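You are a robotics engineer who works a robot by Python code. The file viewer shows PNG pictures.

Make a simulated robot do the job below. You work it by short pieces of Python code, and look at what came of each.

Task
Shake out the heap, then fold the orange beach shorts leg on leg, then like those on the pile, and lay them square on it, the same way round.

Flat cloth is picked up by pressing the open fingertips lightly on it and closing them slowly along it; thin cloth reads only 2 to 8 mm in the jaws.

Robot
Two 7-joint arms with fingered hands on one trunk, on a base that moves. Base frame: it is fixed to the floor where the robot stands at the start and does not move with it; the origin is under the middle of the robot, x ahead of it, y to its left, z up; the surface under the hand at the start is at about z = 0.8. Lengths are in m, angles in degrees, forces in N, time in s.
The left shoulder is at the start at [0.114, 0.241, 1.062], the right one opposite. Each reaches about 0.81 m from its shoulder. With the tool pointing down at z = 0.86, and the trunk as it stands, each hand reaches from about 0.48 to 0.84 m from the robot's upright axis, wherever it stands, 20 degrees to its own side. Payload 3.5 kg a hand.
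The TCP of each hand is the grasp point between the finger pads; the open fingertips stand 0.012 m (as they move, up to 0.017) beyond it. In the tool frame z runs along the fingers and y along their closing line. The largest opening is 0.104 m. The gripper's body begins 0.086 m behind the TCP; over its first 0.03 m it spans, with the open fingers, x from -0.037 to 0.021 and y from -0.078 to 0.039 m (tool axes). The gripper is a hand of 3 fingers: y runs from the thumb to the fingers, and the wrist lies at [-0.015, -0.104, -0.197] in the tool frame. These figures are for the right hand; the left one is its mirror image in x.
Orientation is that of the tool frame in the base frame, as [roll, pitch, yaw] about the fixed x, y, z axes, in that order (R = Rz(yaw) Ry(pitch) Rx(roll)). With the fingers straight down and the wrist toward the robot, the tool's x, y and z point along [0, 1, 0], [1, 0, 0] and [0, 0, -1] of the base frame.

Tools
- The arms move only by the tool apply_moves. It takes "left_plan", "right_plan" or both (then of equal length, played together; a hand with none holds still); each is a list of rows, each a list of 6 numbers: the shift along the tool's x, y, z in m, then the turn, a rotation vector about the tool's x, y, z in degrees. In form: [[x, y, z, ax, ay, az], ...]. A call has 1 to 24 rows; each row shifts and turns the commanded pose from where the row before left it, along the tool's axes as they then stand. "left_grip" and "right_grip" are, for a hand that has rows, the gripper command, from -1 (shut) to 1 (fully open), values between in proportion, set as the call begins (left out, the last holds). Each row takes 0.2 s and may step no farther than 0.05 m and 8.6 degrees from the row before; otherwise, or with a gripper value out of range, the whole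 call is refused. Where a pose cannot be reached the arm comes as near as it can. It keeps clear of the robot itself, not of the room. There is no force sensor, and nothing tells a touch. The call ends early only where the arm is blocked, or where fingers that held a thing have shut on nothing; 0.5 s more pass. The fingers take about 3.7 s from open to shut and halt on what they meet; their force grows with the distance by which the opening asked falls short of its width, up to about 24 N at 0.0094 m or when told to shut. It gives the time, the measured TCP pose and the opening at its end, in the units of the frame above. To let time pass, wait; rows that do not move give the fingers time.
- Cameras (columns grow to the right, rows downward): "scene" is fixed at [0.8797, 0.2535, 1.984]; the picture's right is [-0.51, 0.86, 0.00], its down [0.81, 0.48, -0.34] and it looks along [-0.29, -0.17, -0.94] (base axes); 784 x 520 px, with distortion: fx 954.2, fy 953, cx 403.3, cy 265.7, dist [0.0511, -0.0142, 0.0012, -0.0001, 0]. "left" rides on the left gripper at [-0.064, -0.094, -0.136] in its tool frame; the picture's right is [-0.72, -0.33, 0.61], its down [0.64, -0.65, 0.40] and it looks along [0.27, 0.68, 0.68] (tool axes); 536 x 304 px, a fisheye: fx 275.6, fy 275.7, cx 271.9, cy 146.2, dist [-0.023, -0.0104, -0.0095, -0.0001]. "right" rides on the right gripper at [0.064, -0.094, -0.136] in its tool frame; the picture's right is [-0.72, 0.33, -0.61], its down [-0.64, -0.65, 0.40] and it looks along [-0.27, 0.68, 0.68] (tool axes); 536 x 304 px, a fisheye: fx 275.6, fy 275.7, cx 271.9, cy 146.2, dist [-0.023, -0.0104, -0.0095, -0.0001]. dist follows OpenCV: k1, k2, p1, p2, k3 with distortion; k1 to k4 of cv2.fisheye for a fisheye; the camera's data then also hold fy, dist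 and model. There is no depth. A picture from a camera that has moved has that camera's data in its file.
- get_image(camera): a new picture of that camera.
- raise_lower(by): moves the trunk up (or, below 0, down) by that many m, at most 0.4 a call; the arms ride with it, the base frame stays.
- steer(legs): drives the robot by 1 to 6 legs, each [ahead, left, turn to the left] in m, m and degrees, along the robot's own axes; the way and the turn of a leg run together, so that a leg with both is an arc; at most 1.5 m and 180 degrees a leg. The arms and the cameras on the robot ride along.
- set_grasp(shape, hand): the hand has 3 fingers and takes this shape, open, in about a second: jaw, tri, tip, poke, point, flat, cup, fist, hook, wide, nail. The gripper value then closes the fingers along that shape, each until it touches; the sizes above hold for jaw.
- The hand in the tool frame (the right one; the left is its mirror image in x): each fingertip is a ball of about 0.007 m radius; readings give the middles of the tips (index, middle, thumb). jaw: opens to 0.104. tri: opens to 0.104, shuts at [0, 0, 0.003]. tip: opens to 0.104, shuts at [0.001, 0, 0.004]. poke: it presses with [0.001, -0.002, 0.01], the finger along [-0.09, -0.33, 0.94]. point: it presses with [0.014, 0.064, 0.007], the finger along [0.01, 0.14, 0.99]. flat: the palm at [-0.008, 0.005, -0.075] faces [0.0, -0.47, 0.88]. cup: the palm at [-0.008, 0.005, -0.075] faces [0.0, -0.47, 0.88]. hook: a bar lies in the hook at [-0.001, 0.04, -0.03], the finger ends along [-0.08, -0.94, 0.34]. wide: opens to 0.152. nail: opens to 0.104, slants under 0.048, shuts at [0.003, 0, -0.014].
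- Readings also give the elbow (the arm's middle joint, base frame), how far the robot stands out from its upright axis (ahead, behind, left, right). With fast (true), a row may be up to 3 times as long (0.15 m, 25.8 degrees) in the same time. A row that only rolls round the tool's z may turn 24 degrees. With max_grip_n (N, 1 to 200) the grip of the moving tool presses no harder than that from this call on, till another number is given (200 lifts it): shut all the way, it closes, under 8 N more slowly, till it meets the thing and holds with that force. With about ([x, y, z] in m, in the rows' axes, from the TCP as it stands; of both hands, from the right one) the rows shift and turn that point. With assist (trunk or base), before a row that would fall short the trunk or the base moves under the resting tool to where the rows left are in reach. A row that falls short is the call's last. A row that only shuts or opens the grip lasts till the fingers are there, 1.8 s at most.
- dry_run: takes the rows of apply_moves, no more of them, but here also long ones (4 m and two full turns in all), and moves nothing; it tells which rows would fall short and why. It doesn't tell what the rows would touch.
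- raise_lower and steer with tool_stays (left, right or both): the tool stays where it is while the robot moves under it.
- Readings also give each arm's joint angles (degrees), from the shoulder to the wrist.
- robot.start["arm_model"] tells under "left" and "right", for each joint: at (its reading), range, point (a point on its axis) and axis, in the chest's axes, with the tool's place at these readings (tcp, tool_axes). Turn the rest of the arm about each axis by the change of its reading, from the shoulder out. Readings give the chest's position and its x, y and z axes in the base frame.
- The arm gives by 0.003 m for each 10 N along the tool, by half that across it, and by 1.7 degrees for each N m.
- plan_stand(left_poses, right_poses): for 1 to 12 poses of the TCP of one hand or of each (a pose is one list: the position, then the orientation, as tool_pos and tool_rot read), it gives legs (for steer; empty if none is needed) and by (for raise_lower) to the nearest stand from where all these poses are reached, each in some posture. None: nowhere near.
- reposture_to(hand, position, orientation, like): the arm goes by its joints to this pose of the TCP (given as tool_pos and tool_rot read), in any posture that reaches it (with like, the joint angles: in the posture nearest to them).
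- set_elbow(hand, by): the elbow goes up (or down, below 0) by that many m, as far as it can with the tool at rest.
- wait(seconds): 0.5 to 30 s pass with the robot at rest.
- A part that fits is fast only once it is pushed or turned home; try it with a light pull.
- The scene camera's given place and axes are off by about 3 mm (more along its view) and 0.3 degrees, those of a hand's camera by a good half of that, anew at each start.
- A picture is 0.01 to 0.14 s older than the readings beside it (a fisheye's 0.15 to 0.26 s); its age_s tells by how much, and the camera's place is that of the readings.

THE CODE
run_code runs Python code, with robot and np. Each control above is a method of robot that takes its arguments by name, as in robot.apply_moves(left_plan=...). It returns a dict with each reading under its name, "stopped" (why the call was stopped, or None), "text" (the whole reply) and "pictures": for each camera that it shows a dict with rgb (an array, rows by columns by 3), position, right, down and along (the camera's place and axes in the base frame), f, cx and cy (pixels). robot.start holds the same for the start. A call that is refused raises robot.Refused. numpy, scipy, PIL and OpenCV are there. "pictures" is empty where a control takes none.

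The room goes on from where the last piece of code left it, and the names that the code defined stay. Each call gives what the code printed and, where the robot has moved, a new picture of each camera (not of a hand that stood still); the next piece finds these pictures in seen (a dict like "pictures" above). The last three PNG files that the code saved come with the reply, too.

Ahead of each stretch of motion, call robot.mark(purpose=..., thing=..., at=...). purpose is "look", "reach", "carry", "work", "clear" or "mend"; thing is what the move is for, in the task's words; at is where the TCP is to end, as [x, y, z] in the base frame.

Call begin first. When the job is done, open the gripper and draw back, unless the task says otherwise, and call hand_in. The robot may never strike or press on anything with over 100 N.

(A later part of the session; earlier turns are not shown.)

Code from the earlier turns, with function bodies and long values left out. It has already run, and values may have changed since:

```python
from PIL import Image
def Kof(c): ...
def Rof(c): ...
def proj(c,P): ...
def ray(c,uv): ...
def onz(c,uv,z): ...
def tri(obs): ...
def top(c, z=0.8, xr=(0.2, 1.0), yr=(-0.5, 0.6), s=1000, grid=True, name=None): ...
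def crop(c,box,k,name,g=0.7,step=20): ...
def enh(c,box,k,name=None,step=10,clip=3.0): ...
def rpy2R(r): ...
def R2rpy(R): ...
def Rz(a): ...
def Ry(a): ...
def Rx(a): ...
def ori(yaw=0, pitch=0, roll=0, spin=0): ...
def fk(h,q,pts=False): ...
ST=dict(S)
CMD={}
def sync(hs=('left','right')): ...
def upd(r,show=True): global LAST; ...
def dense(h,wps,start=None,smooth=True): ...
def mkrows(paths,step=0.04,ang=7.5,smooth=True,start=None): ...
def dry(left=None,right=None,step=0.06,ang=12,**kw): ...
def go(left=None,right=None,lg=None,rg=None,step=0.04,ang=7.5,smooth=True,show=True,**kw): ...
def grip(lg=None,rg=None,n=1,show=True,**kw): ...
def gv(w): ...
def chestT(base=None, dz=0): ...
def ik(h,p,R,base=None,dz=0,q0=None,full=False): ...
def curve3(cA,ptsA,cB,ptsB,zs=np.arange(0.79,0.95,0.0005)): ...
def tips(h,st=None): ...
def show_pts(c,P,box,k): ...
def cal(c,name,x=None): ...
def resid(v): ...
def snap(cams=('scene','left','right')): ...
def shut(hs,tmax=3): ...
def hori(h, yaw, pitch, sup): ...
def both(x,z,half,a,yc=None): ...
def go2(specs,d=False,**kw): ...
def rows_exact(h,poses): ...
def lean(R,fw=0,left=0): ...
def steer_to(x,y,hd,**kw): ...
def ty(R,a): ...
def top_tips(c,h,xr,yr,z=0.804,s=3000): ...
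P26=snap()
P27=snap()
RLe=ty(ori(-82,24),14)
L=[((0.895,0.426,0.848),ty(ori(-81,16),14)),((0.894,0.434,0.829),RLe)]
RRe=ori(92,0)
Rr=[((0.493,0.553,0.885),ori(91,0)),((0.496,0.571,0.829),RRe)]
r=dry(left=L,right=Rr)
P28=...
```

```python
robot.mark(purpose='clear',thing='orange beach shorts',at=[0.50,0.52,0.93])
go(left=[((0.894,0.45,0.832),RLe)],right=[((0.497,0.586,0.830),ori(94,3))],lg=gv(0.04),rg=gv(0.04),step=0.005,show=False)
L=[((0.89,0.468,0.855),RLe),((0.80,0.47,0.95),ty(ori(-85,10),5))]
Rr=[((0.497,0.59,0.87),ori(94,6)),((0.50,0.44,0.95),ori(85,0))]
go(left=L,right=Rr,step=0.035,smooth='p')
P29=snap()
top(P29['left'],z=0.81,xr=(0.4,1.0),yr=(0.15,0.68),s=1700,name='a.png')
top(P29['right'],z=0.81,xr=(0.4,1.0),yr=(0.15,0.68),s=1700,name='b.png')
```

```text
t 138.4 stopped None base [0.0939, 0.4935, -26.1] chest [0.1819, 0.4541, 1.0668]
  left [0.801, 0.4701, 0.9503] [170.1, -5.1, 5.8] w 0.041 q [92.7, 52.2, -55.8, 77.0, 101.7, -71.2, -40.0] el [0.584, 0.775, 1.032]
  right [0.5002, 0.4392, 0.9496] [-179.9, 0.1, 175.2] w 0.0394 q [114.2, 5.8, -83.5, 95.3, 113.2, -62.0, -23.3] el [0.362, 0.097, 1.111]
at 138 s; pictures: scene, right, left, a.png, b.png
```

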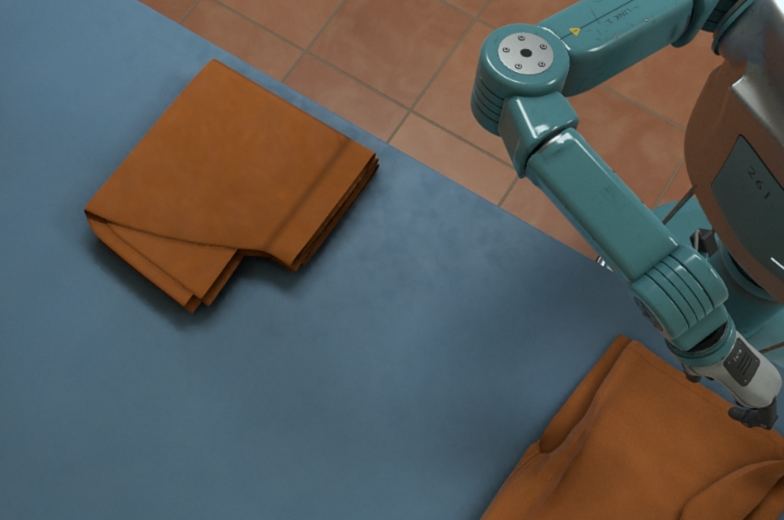

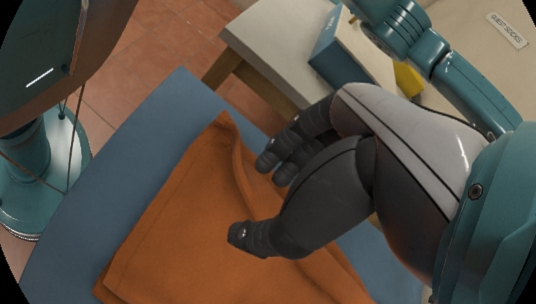

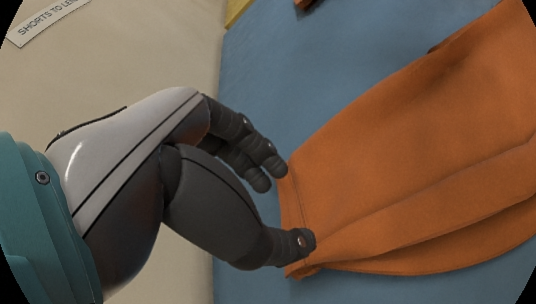

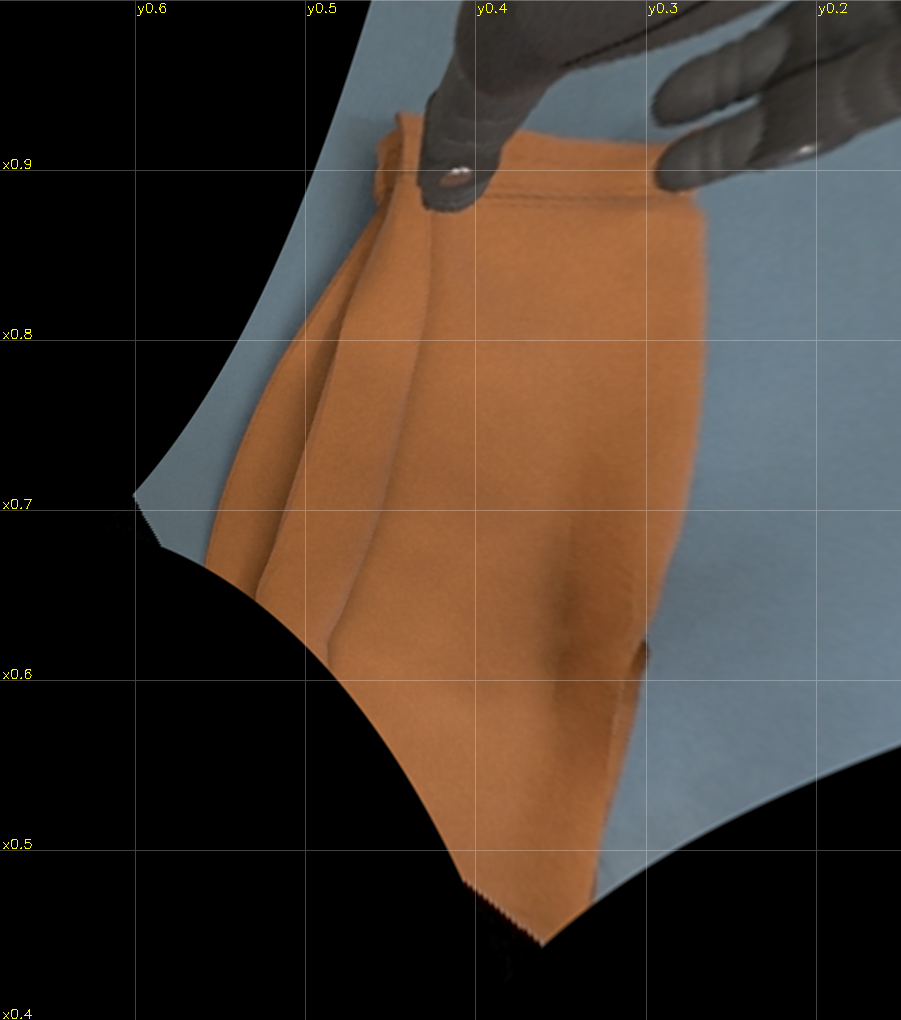

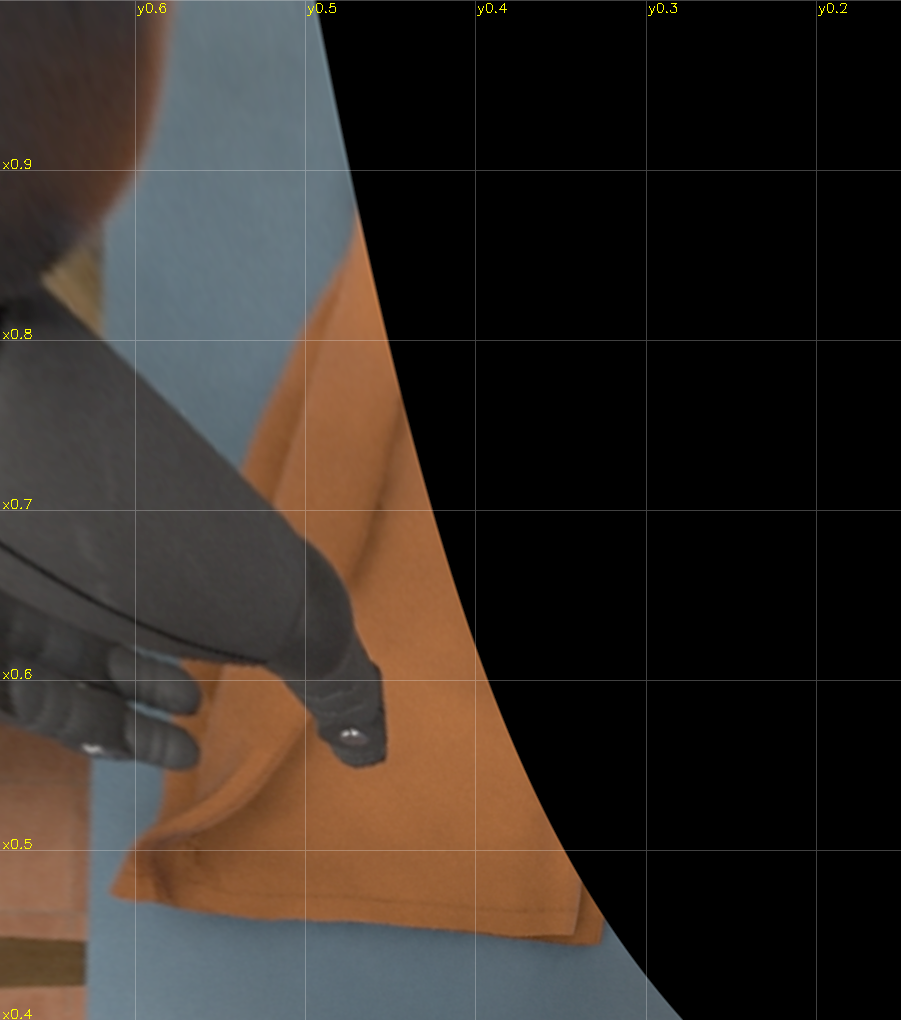

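```python
enh(P29['scene'],(500,320,784,520),4,'a.png',step=20)
enh(P29['left'],(280,100,536,300),4.5,'b.png',step=20)
enh(P29['right'],(170,100,380,304),5,'c.png',step=20)
```

```text
at 138 s; pictures: a.png, b.png, c.png
```

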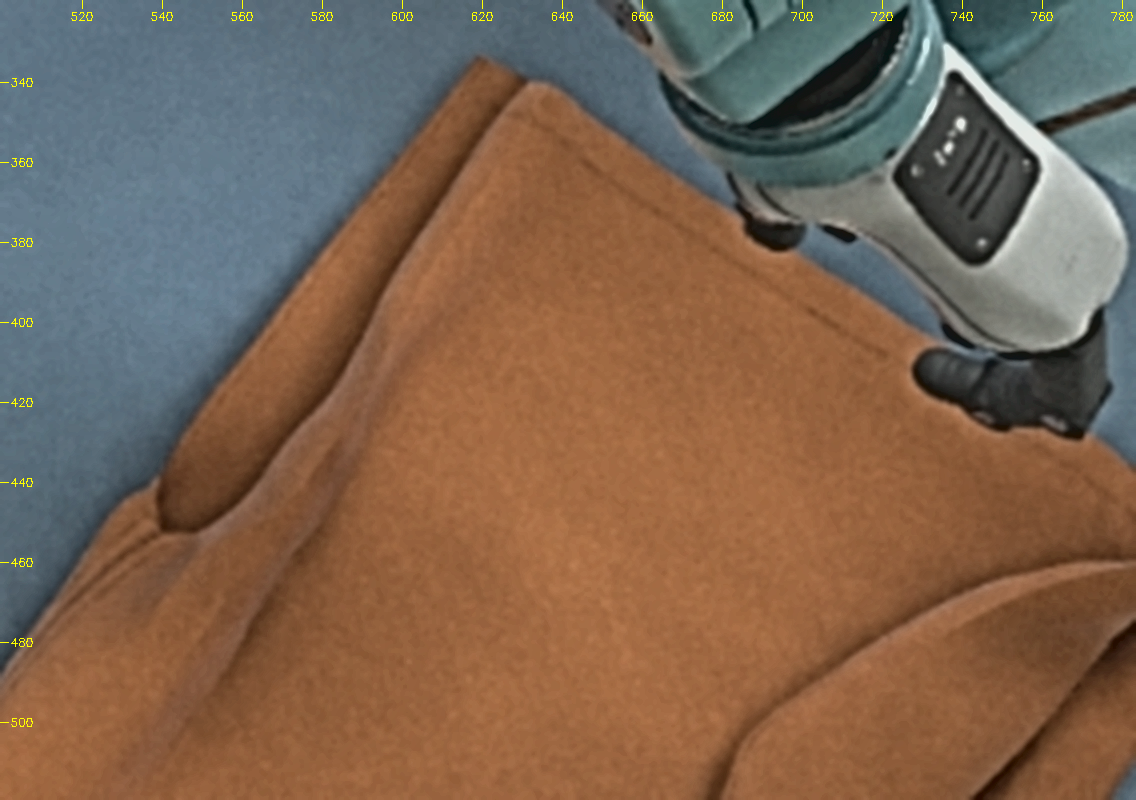

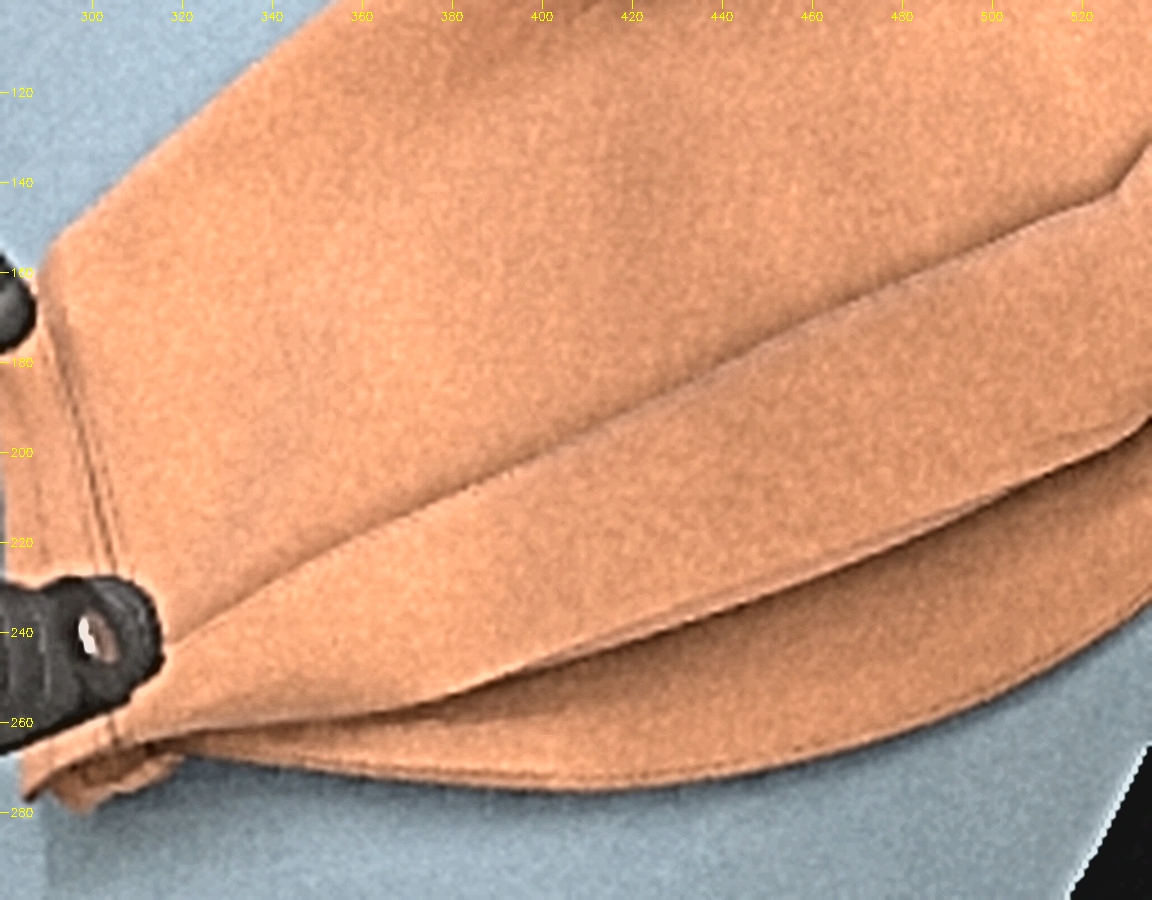

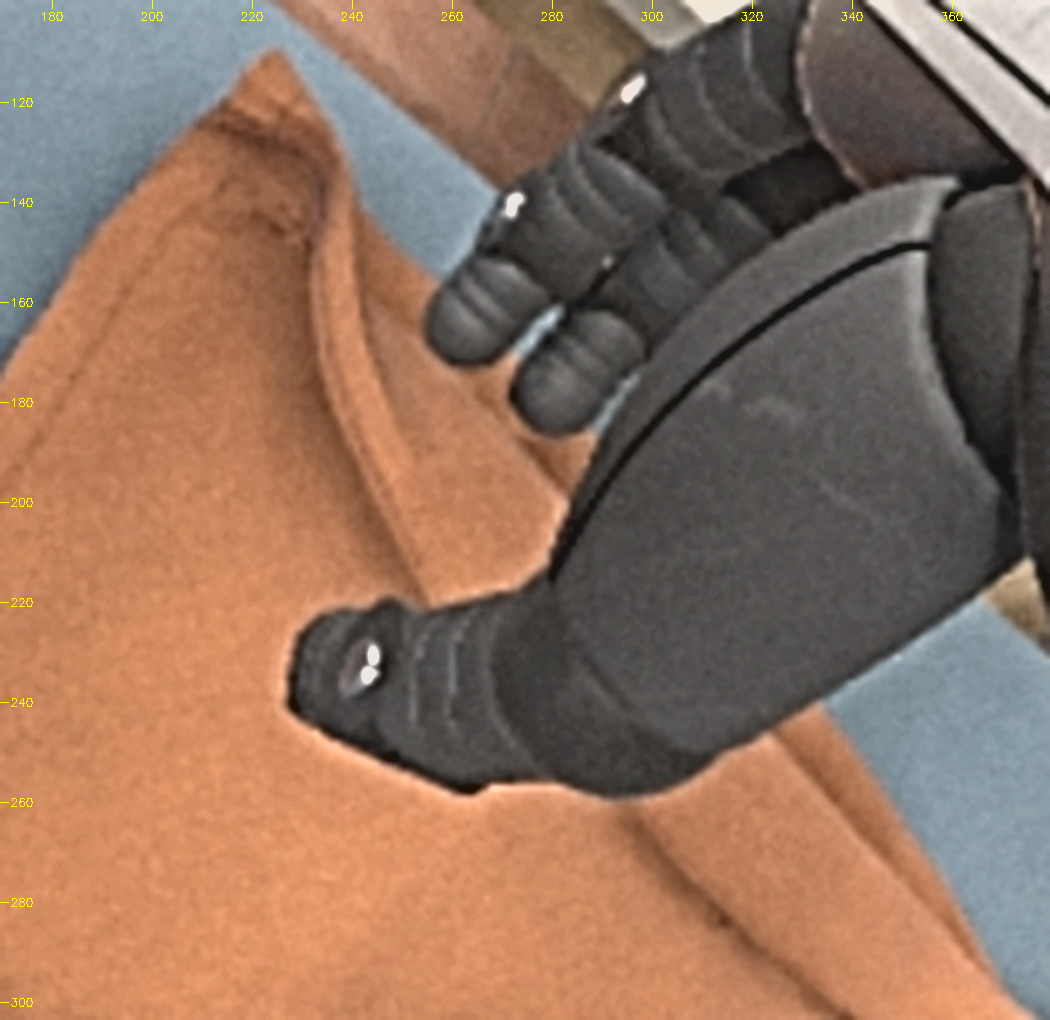

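```python
print(tri([(P29['scene'],(684,505)),(P29['left'],(527,141))]))
print(curve3(P29['right'],[(300,267),(314,283),(330,295),(340,303)],P29['left'],[(536,131),(527,141),(500,152),(460,169),(420,190),(380,209),(340,226)]))
print(curve3(P29['right'],[(325,247),(345,270),(370,298)],P29['left'],[(536,191),(500,209),(460,226),(420,240),(380,253),(340,260)]))
print(curve3(P29['right'],[(233,160),(240,195),(252,218)],P29['scene'],[(783,460),(760,461),(740,467),(715,482),(686,503),(680,519)]))
Rs=ori(-100,-12)
for f in[(0.665,0.435),(0.68,0.585)]:
    p=np.array([f[0],f[1],0.82])-0.05*Rs[:,1];print(p);ik('left',p,Rs,None,0,ST['left_joint angles'])
```

```text
(array([0.60600744, 0.48432173, 0.79932906]), [array([-6.2,  6.6]), array([ 6.8, -6.3])])
[[0.665 0.469 0.813 0.186]
 [0.698 0.457 0.813 0.196]
 [0.734 0.449 0.814 0.188]
 [0.761 0.443 0.815 0.293]]
[[0.698 0.514 0.819 0.074]
 [0.753 0.496 0.819 0.139]
 [0.835 0.47  0.819 0.031]]
[[0.511 0.537 0.832 0.182]
 [0.543 0.512 0.815 0.085]
 [0.572 0.497 0.81  0.193]]
[0.67349268 0.48316437 0.83039558]
left [0.67 0.48 0.83] err 0.000 0.0 q [ 90.  56. -73. 101.  95. -75. -32.] el [0.58 0.79 1.02] wr [0.7  0.54 1.05]
[0.68849268 0.63316437 0.83039558]
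left [0.69 0.63 0.83] err 0.000 0.0 q [ 81.  77. -65. 102. 105. -77. -53.] el [0.51 0.88 1.03] wr [0.71 0.69 1.05]
at 138 s; pictures: none, as the robot has not moved
```

```python
a=enh(P29['right'],(290,0,440,110),4);b=enh(P28['right'],(340,0,490,110),4)
Image.fromarray(np.hstack([a,b])).save('a.png')
print(tri([(P29['right'],(310,62)),(P28['right'],(361,80)),(P27['right'],(324,85)),(P26['right'],(296,78))]))
print(tri([(P29['right'],(219,34)),(P28['right'],(245,25)),(P27['right'],(221,53)),(P26['right'],(219,52))]))
top(P29['scene'],z=0.838,xr=(0.34,0.76),yr=(-0.41,-0.01),s=2500,name='b.png')
PILE=onz(P29['scene'],[(214,59),(375,153),(84.5,210),(290.5,266),(200.5,299)],0.838);print(np.round(PILE,3))
```

```text
(array([0.58233616, 0.93112051, 0.79530052]), [array([-0. , -1.2]), array([ 0.2, -1. ]), array([-1.2,  4.7]), array([ 0.6, -1.9])])
(array([0.38165629, 0.82743616, 0.75849445]), [array([ 0.4, -2.2]), array([0.4, 1.1]), array([0.1, 0.4]), array([-0.6,  0.9])])
[[ 0.383 -0.334  0.838]
 [ 0.394 -0.067  0.838]
 [ 0.657 -0.35   0.838]
 [ 0.587 -0.077  0.838]
 [ 0.682 -0.151  0.838]]
at 138 s; pictures: a.png, b.png
```

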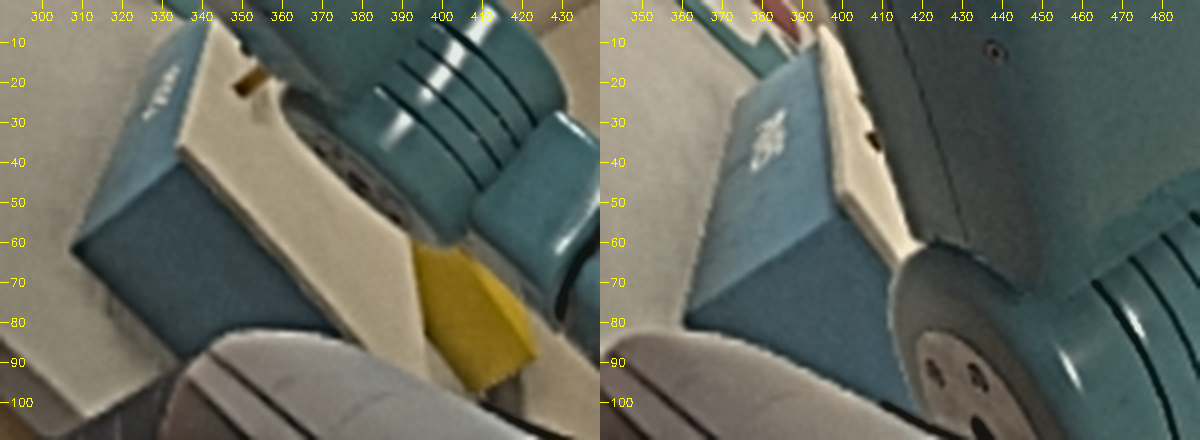

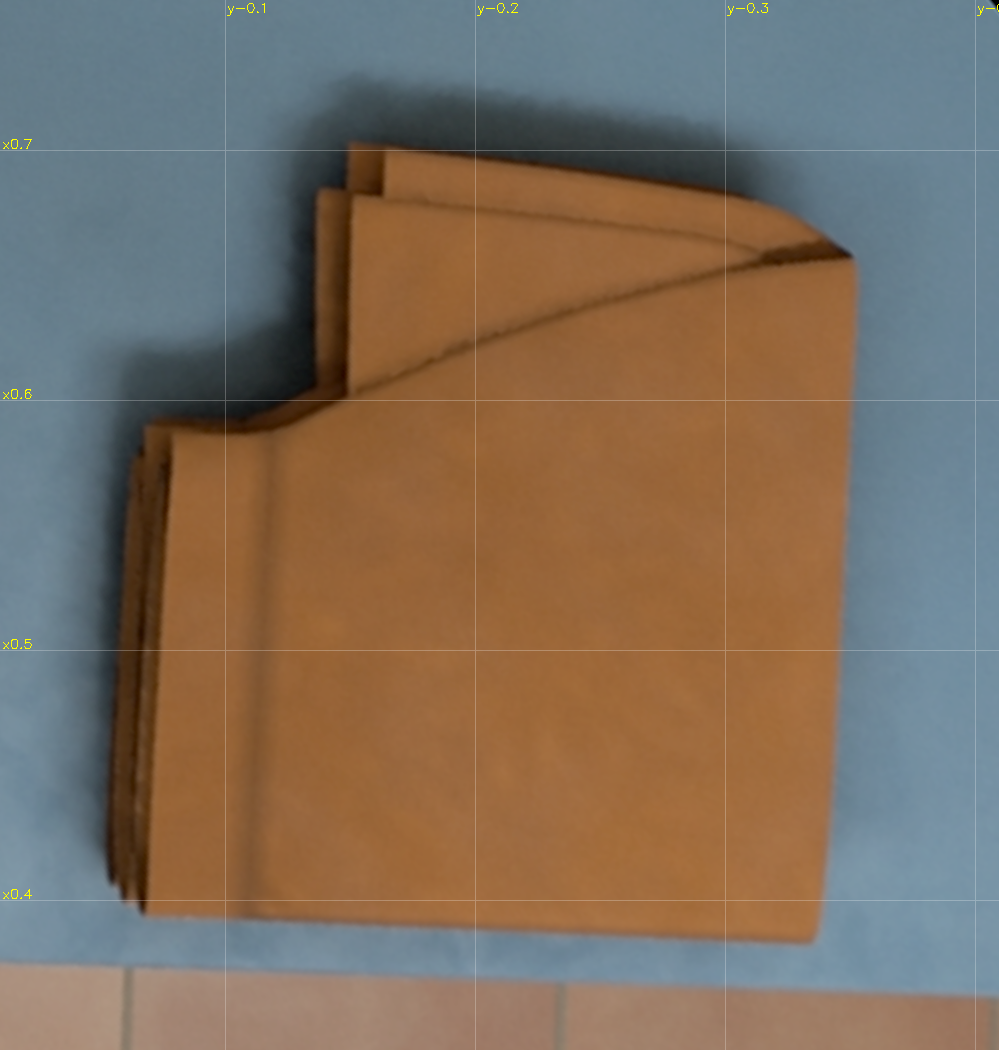

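```python
Rs=ori(-98,-16)
ft=np.array([0.002,0.037,0.004])
def fp(x,y,zb): return np.array([x,y,zb+0.007])-Rs@ft
L1=[(fp(0.675,0.435,0.86),Rs),(fp(0.668,0.442,0.811),Rs)]
L2=[(fp(0.678,0.51,0.812),Rs),(fp(0.686,0.565,0.818),Rs),(fp(0.68,0.585,0.86),Rs)]
dry(left=L1+L2)
robot.mark(purpose='work',thing='smooth the side edge of the top leg',at=[float(v) for v in L2[1][0]])
go(left=L1,lg=gv(0.06),step=0.03,smooth='p')
print(tips('left'))
go(left=L2,step=0.015)
P30=snap()
top(P30['left'],z=0.81,xr=(0.4,1.0),yr=(0.15,0.68),s=1700,name='a.png')
top(P30['right'],z=0.81,xr=(0.4,1.0),yr=(0.15,0.68),s=1700,name='b.png')
```

```text
7 rows: every row is in reach
left fingertips at the last pose, as now bent (base frame): [[0.674, 0.595, 0.87], [0.691, 0.593, 0.87], [0.687, 0.646, 0.886]]
t 140.3 stopped None base [0.0939, 0.4935, -26.1] chest [0.1816, 0.4542, 1.0674]
  left [0.6712, 0.4763, 0.8318] [-164.1, -0.1, -7.9] w 0.0579 q [87.8, 52.0, -68.6, 101.0, 89.9, -80.2, -25.9] el [0.581, 0.774, 1.01]
  right [0.5001, 0.4394, 0.9495] [-179.9, 0.1, 175.2] w 0.0394 q [114.1, 5.7, -83.6, 95.2, 113.1, -62.0, -23.3] el [0.362, 0.097, 1.111]
[[0.66120138 0.44263299 0.81826079]
 [0.67693299 0.44104616 0.81804065]
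 [0.6763073  0.51320676 0.83970991]]
t 143.3 stopped None base [0.0939, 0.4935, -26.1] chest [0.182, 0.454, 1.0667]
  left [0.6837, 0.619, 0.8822] [-164.1, -0.1, -7.9] w 0.0579 q [89.2, 74.0, -63.2, 104.2, 102.6, -86.2, -42.0] el [0.524, 0.869, 1.044]
  right [0.5003, 0.4393, 0.9493] [-179.9, 0.1, 175.1] w 0.0394 q [114.2, 5.7, -83.5, 95.2, 113.2, -62.0, -23.3] el [0.362, 0.097, 1.111]
at 143 s; pictures: scene, left, a.png, b.png
```

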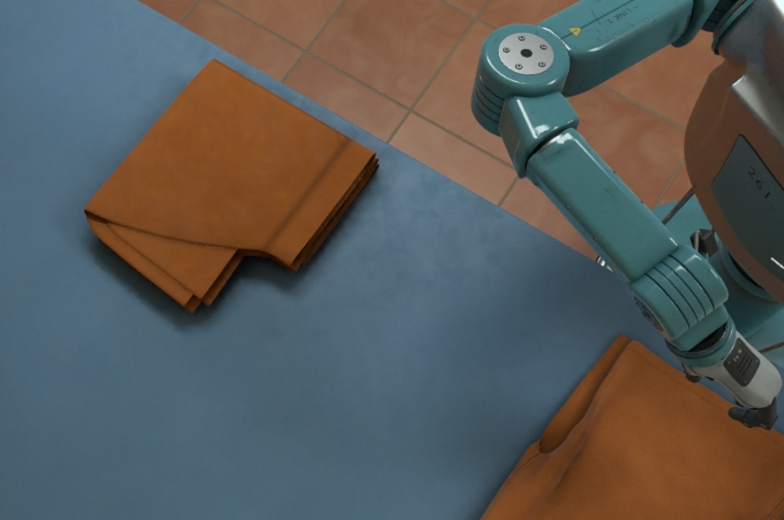

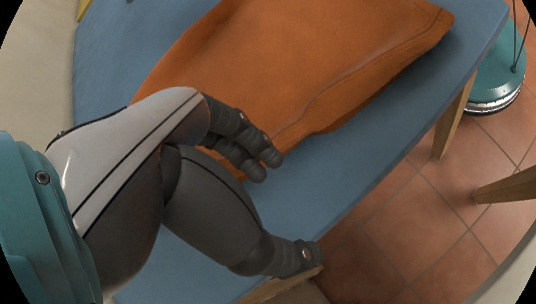

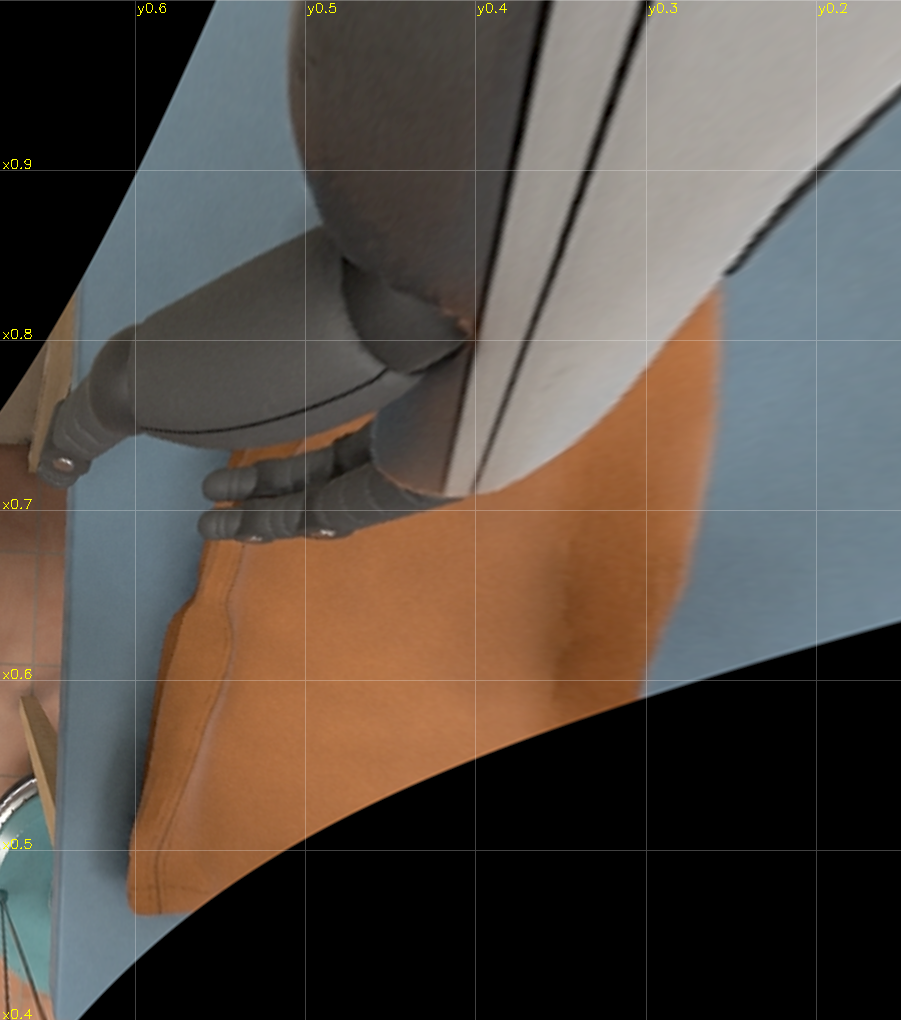

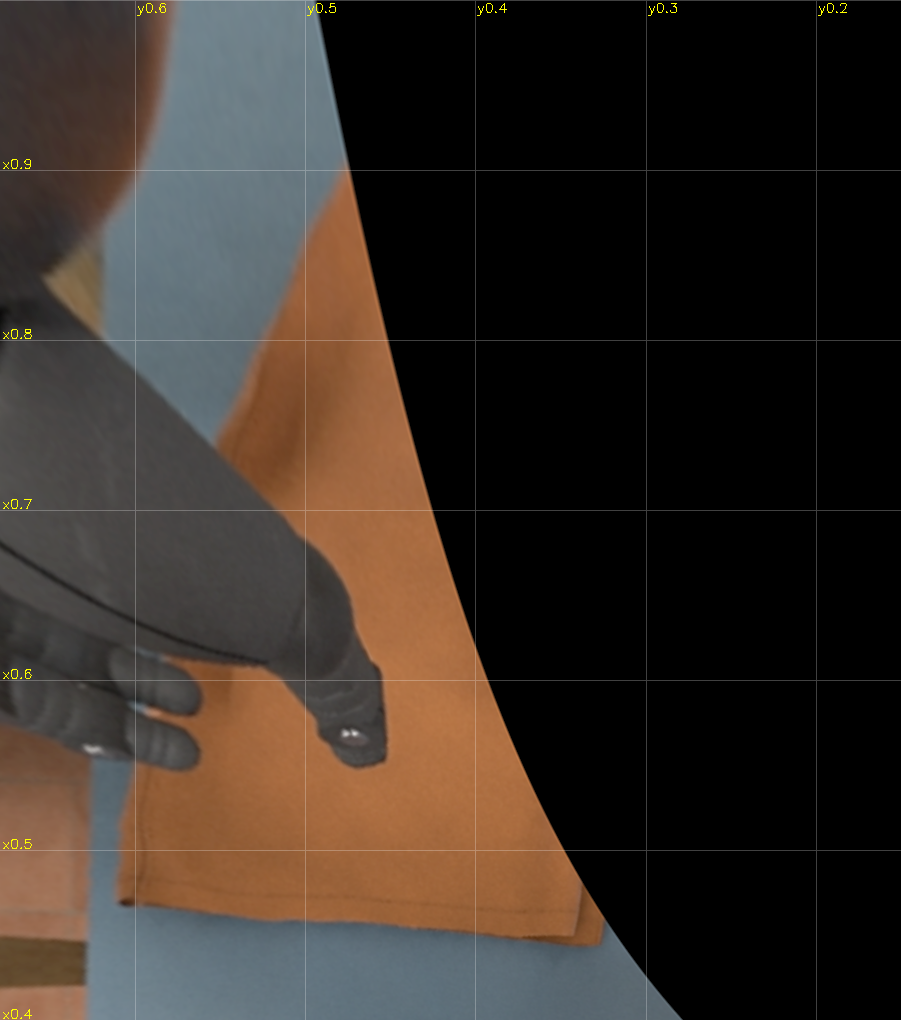

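```python
B2=(-0.005,0.42,0.0)
def from_base(p,R,bt):
    # pose that becomes (p,R) once the base stands at bt
    bx,by,bh=ST['robot x, y, heading'];Rd=Rz(bh-bt[2])
    return Rd@(np.array(p)-[bt[0],bt[1],0])+[bx,by,0],Rd@R
RLh=ori(-16,6);RRh=ori(8,6)
L=[from_base((0.49,0.575,0.93),RLh,B2)];Rr=[from_base((0.475,0.355,0.93),RRh,B2)]
r=dry(left=L,right=Rr)
if 'every row' in r['text']:
    robot.mark(purpose='reach',thing='both hems of the orange beach shorts',at=[0.475,0.355,0.93])
    go(left=L,right=Rr,rg=gv(0.06),step=0.04,ang=8.3)
    steer_to(*B2)
    P31=snap()
    top(P31['left'],z=0.808,xr=(0.4,1.0),yr=(0.15,0.68),s=1700,name='a.png')
    top(P31['right'],z=0.808,xr=(0.4,1.0),yr=(0.15,0.68),s=1700,name='b.png')
```

```text
9 rows: every row is in reach
left fingertips at the last pose, as now bent (base frame): [[0.631, 0.385, 0.93], [0.642, 0.398, 0.93], [0.579, 0.44, 0.924]]
right fingertips at the last pose, as now bent (base frame): [[0.524, 0.221, 0.928], [0.52, 0.204, 0.928], [0.469, 0.232, 0.924]]
t 146.4 stopped None base [0.0939, 0.4936, -26.1] chest [0.1819, 0.4544, 1.0668]
  left [0.6072, 0.4148, 0.9308] [173.8, 0.1, 48.1] w 0.0579 q [95.1, 51.8, -65.8, 135.7, 57.9, -86.9, 62.9] el [0.586, 0.771, 1.036]
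  right [0.4959, 0.2235, 0.9299] [173.9, -0.1, 71.9] w 0.0579 q [131.1, 31.9, -103.1, 133.1, 62.8, -79.1, 98.7] el [0.257, -0.001, 1.173]
t 148.3 stopped None base [-0.0035, 0.4242, 0.1] chest [0.0924, 0.4212, 1.0669]
  left [0.4919, 0.5725, 0.9309] [173.8, 0.0, 74.1] w 0.0579 q [95.1, 51.9, -65.7, 135.6, 58.0, -86.8, 62.8] el [0.316, 0.883, 1.036]
  right [0.476, 0.352, 0.9298] [173.9, -0.1, 98.1] w 0.0579 q [131.1, 31.9, -103.1, 133.1, 62.8, -79.0, 98.6] el [0.36, 0.046, 1.173]
at 148 s; pictures: scene, right, left, a.png, b.png
```

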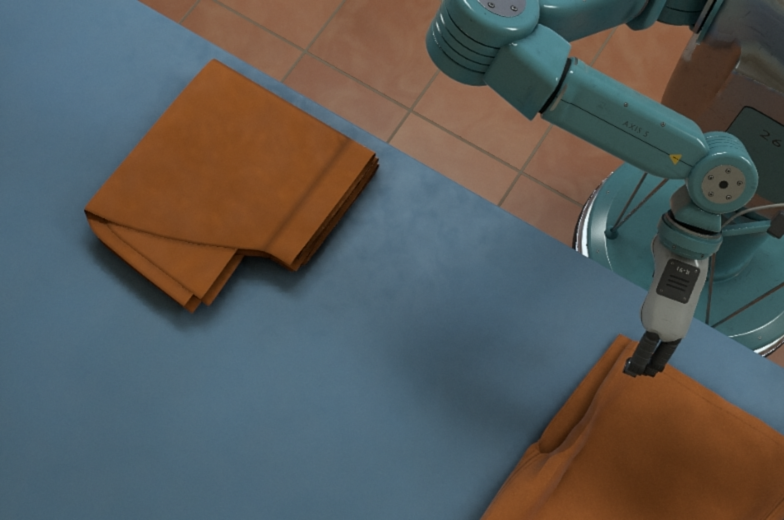

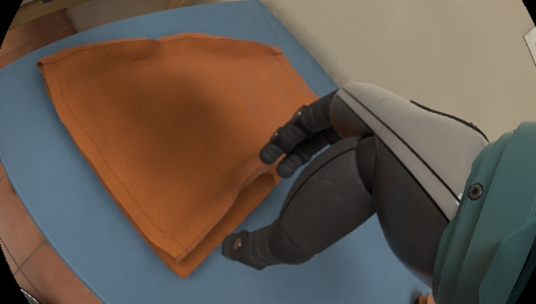

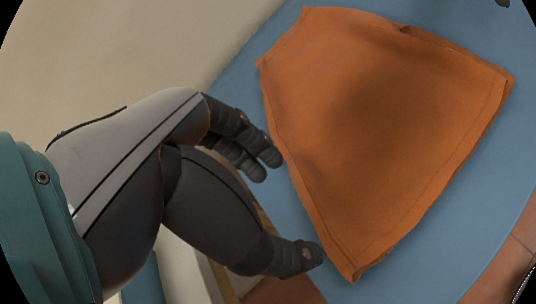

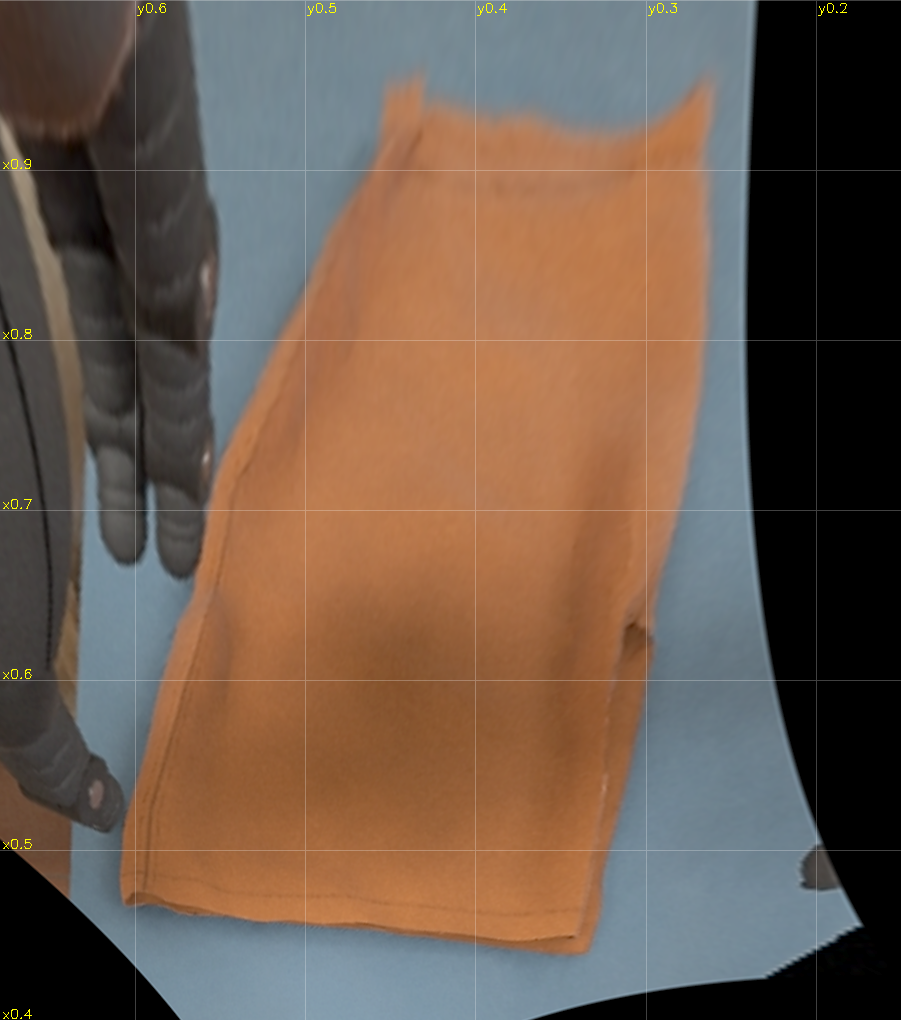

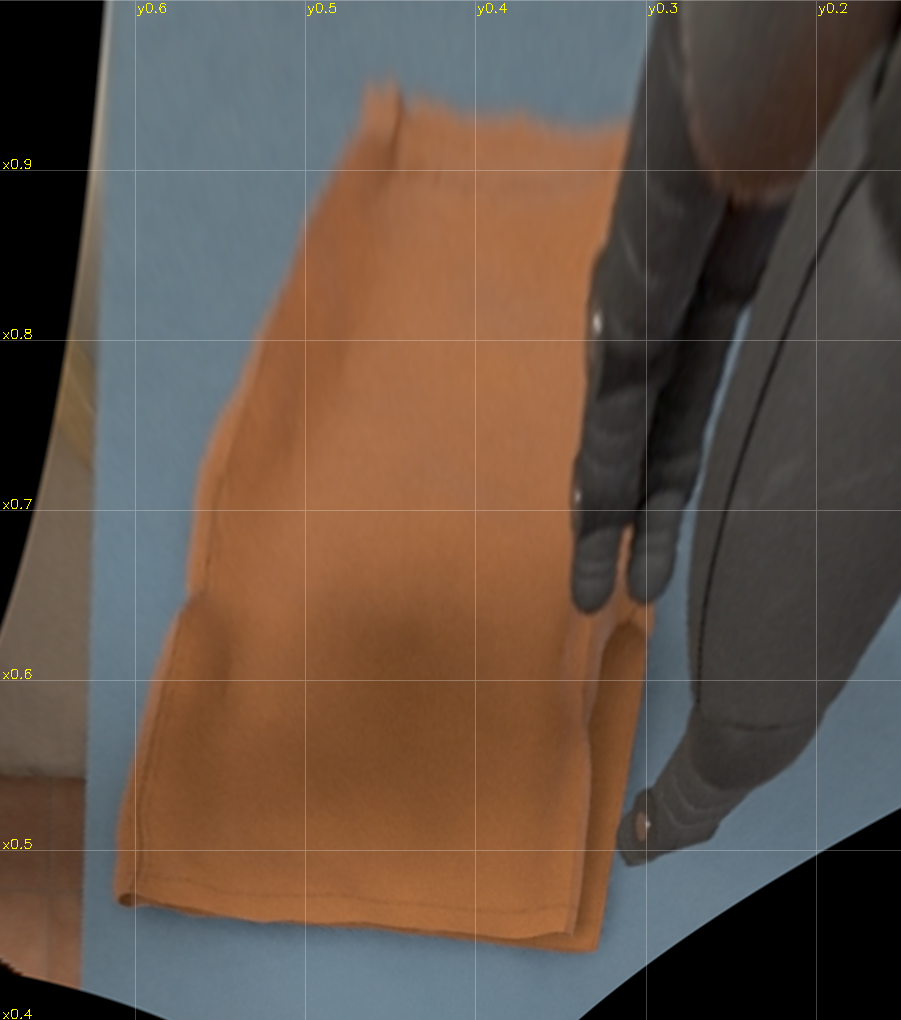

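```python
def pinch_pose(edge,yaw,fin,w,pitch,zthumb):
    # edge: xy on the cloth's edge; fin: how far inside it the fingers' balls stand; zthumb: height of the thumb ball's middle
    R=ori(yaw,pitch);f=R@np.array([0,w/2+0.0068,0.0042]);t=R@np.array([0,-w/2-0.0078,0.003])
    d=Rz(yaw)@[1,0,0]
    p=np.array([edge[0],edge[1],0])+d*fin-f;p[2]=zthumb-t[2]
    return p,R
EL,ER=(0.465,0.572),(0.446,0.363);YL,YR=-10,0
pl=pinch_pose(EL,YL,0.048,0.058,5.5,0.8055);pr=pinch_pose(ER,YR,0.048,0.058,5.5,0.8055)
print(pl[0],pr[0])
up=np.array([0,0,0.035])
robot.mark(purpose='reach',thing='both hems of the orange beach shorts',at=[float(v) for v in pr[0]])
go(left=[(pl[0]+up,pl[1]),pl],right=[(pr[0]+up,pr[1]),pr],step=0.022,smooth='p')
print(tips('left'),tips('right'))
P32=snap()
a=enh(P32['left'],(220,110,420,300),3.2);b=enh(P32['right'],(130,110,330,300),3.2)
Image.fromarray(np.hstack([a,b])).save('a.png')
```

```text
[0.47678053 0.56992277 0.81201331] [0.45796226 0.363      0.81201331]
t 149.9 stopped None base [-0.0037, 0.424, 0.2] chest [0.091, 0.4209, 1.0678]
  left [0.4763, 0.5695, 0.815] [174.4, 0.1, 80.0] w 0.0576 q [79.0, 51.1, -76.6, 138.2, 32.8, -84.5, 73.5] el [0.302, 0.879, 0.975]
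  right [0.4573, 0.3631, 0.8155] [174.4, -0.1, 90.3] w 0.0573 q [116.4, 21.3, -114.1, 132.9, 44.5, -87.0, 119.3] el [0.4, 0.096, 1.106]
[[0.51207805 0.55780985 0.81514628]
 [0.51436994 0.57344866 0.81467182]
 [0.43930386 0.57601226 0.80870427]] [[0.49433261 0.36909552 0.81462265]
 [0.49443295 0.35179601 0.81449293]
 [0.42117919 0.36262248 0.80884275]]
at 150 s; pictures: scene, right, left, a.png
```

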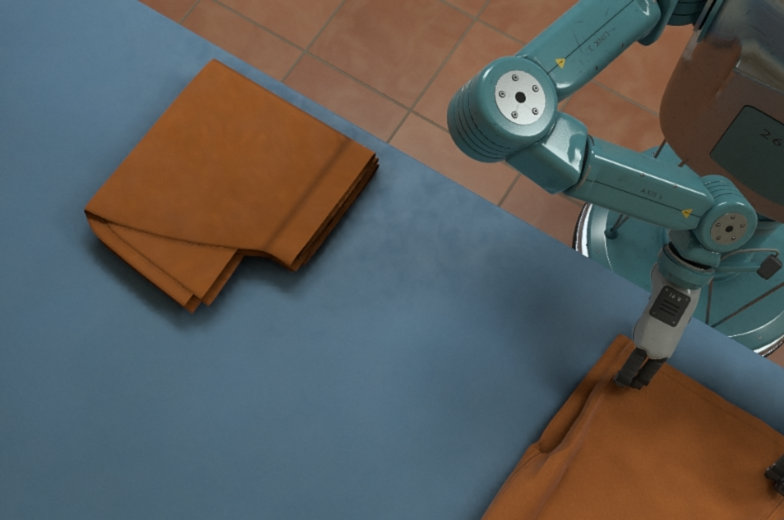

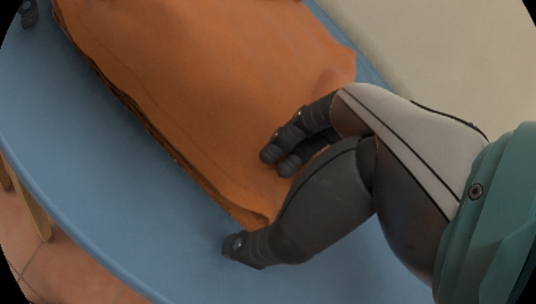

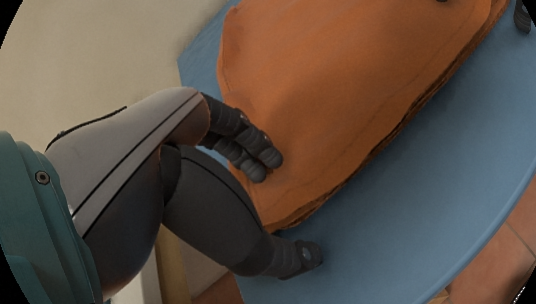

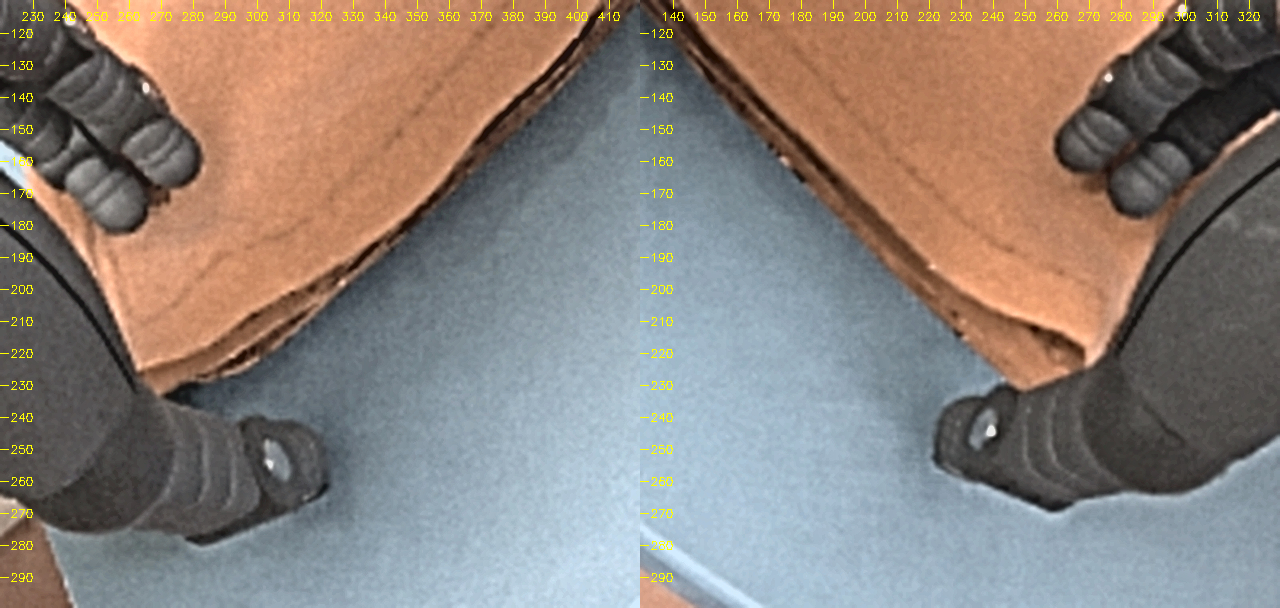

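```python
def close_rows(h,edge,yaw,fin0,fin1,w0,p0,p1,zt,n=None):
    n=n or int(np.ceil(w0/0.0055));poses=[]
    for i in range(1,n+1):
        w=max(w0-0.0055*i,0.003);a=i/n
        poses.append(pinch_pose(edge,yaw,fin0+(fin1-fin0)*a,w,p0+(p1-p0)*a**2,zt))
    poses+=[poses[-1]]*2
    return rows_exact(h,poses)
Lr,Le=close_rows('left',EL,YL,0.048,0.040,0.058,5.5,16,0.8062)
Rr,Re=close_rows('right',ER,YR,0.048,0.040,0.058,5.5,16,0.8062)
robot.mark(purpose='work',thing='pinch both hems of the orange beach shorts',at=[float(v) for v in Re[0]])
upd(robot.apply_moves(left_plan=Lr,right_plan=Rr,left_grip=-1,right_grip=-1));CMD['left']=Le;CMD['right']=Re
print(Le[0],Re[0]);print(tips('left'),tips('right'))
P33=snap()
a=enh(P33['left'],(220,110,420,300),3.2);b=enh(P33['right'],(130,110,330,300),3.2)
Image.fromarray(np.hstack([a,b])).save('a.png')
```

```text
t 153.0 stopped None base [-0.0036, 0.424, 0.2] chest [0.0913, 0.4208, 1.0664]
  left [0.4944, 0.5655, 0.8168] [164.0, 0.1, 79.7] w 0.0 q [76.1, 52.2, -79.6, 139.6, 17.4, -80.5, 76.7] el [0.294, 0.883, 0.964]
  right [0.4747, 0.3644, 0.8164] [164.3, -0.5, 90.1] w 0.0029 q [115.3, 18.6, -118.3, 133.9, 32.9, -93.0, 124.9] el [0.405, 0.109, 1.098]
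[0.49539496 0.56664055 0.81164721] [0.47686385 0.363      0.81164721]
[[0.49561678 0.55988618 0.81348723]
 [0.498352   0.57839597 0.8137974 ]
 [0.48000227 0.56820516 0.80947829]] [[0.46977858 0.36930963 0.81433477]
 [0.47023857 0.35382444 0.81265926]
 [0.45553873 0.36471989 0.8102899 ]]
at 153 s; pictures: scene, right, left, a.png
```

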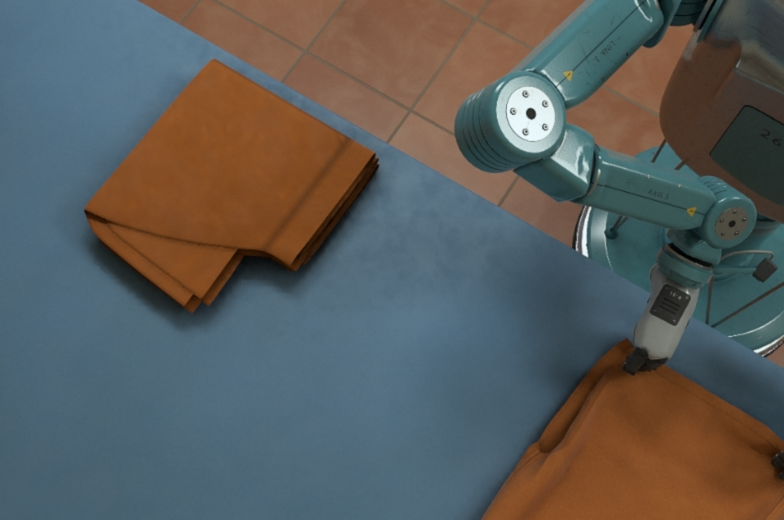

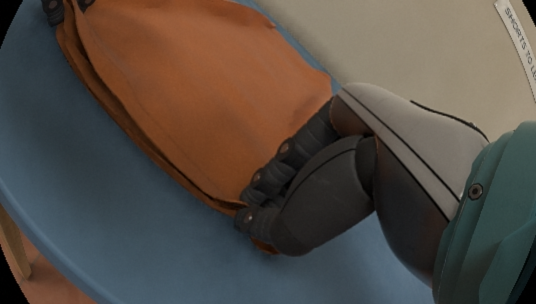

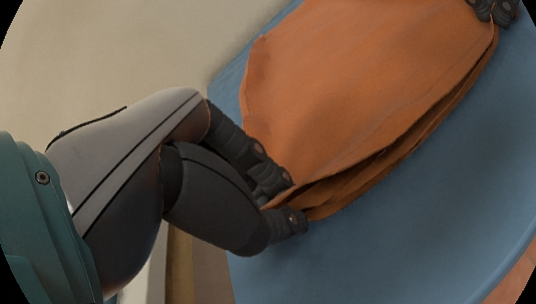

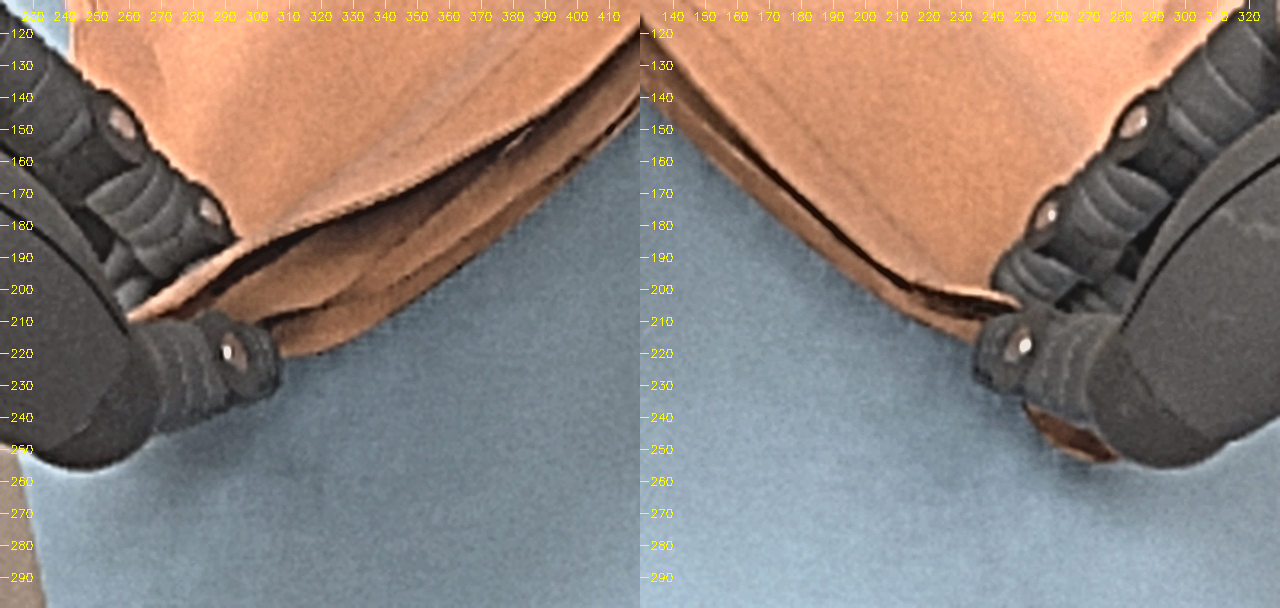

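```python
U=np.array([0.995,-0.096,0])
GL,GR=CMD['left'][0].copy(),CMD['right'][0].copy()
robot.mark(purpose='work',thing='fold the legs over like the shorts on the pile',at=[0.815,0.33,0.835])
go(left=[(GL+U*0.008+[0,0,0.045],ori(YL,14))],right=[(GR+U*0.008+[0,0,0.045],ori(YR,14))],step=0.015)
P34=snap()
a=enh(P34['left'],(220,60,500,300),2.4);b=enh(P34['right'],(60,60,340,300),2.4)
Image.fromarray(np.hstack([a,b])).save('a.png')
```

```text
t 155.4 stopped None base [-0.0037, 0.424, 0.2] chest [0.0928, 0.4209, 1.0662]
  left [0.5042, 0.5661, 0.8561] [165.8, -0.1, 79.7] w 0.0 q [82.1, 51.1, -74.4, 139.1, 29.2, -84.0, 73.3] el [0.307, 0.88, 0.984]
  right [0.4847, 0.3622, 0.8562] [165.9, 0.0, 90.2] w 0.0 q [121.0, 21.7, -113.0, 133.9, 41.8, -90.1, 119.2] el [0.395, 0.095, 1.128]
at 156 s; pictures: scene, right, left, a.png
```

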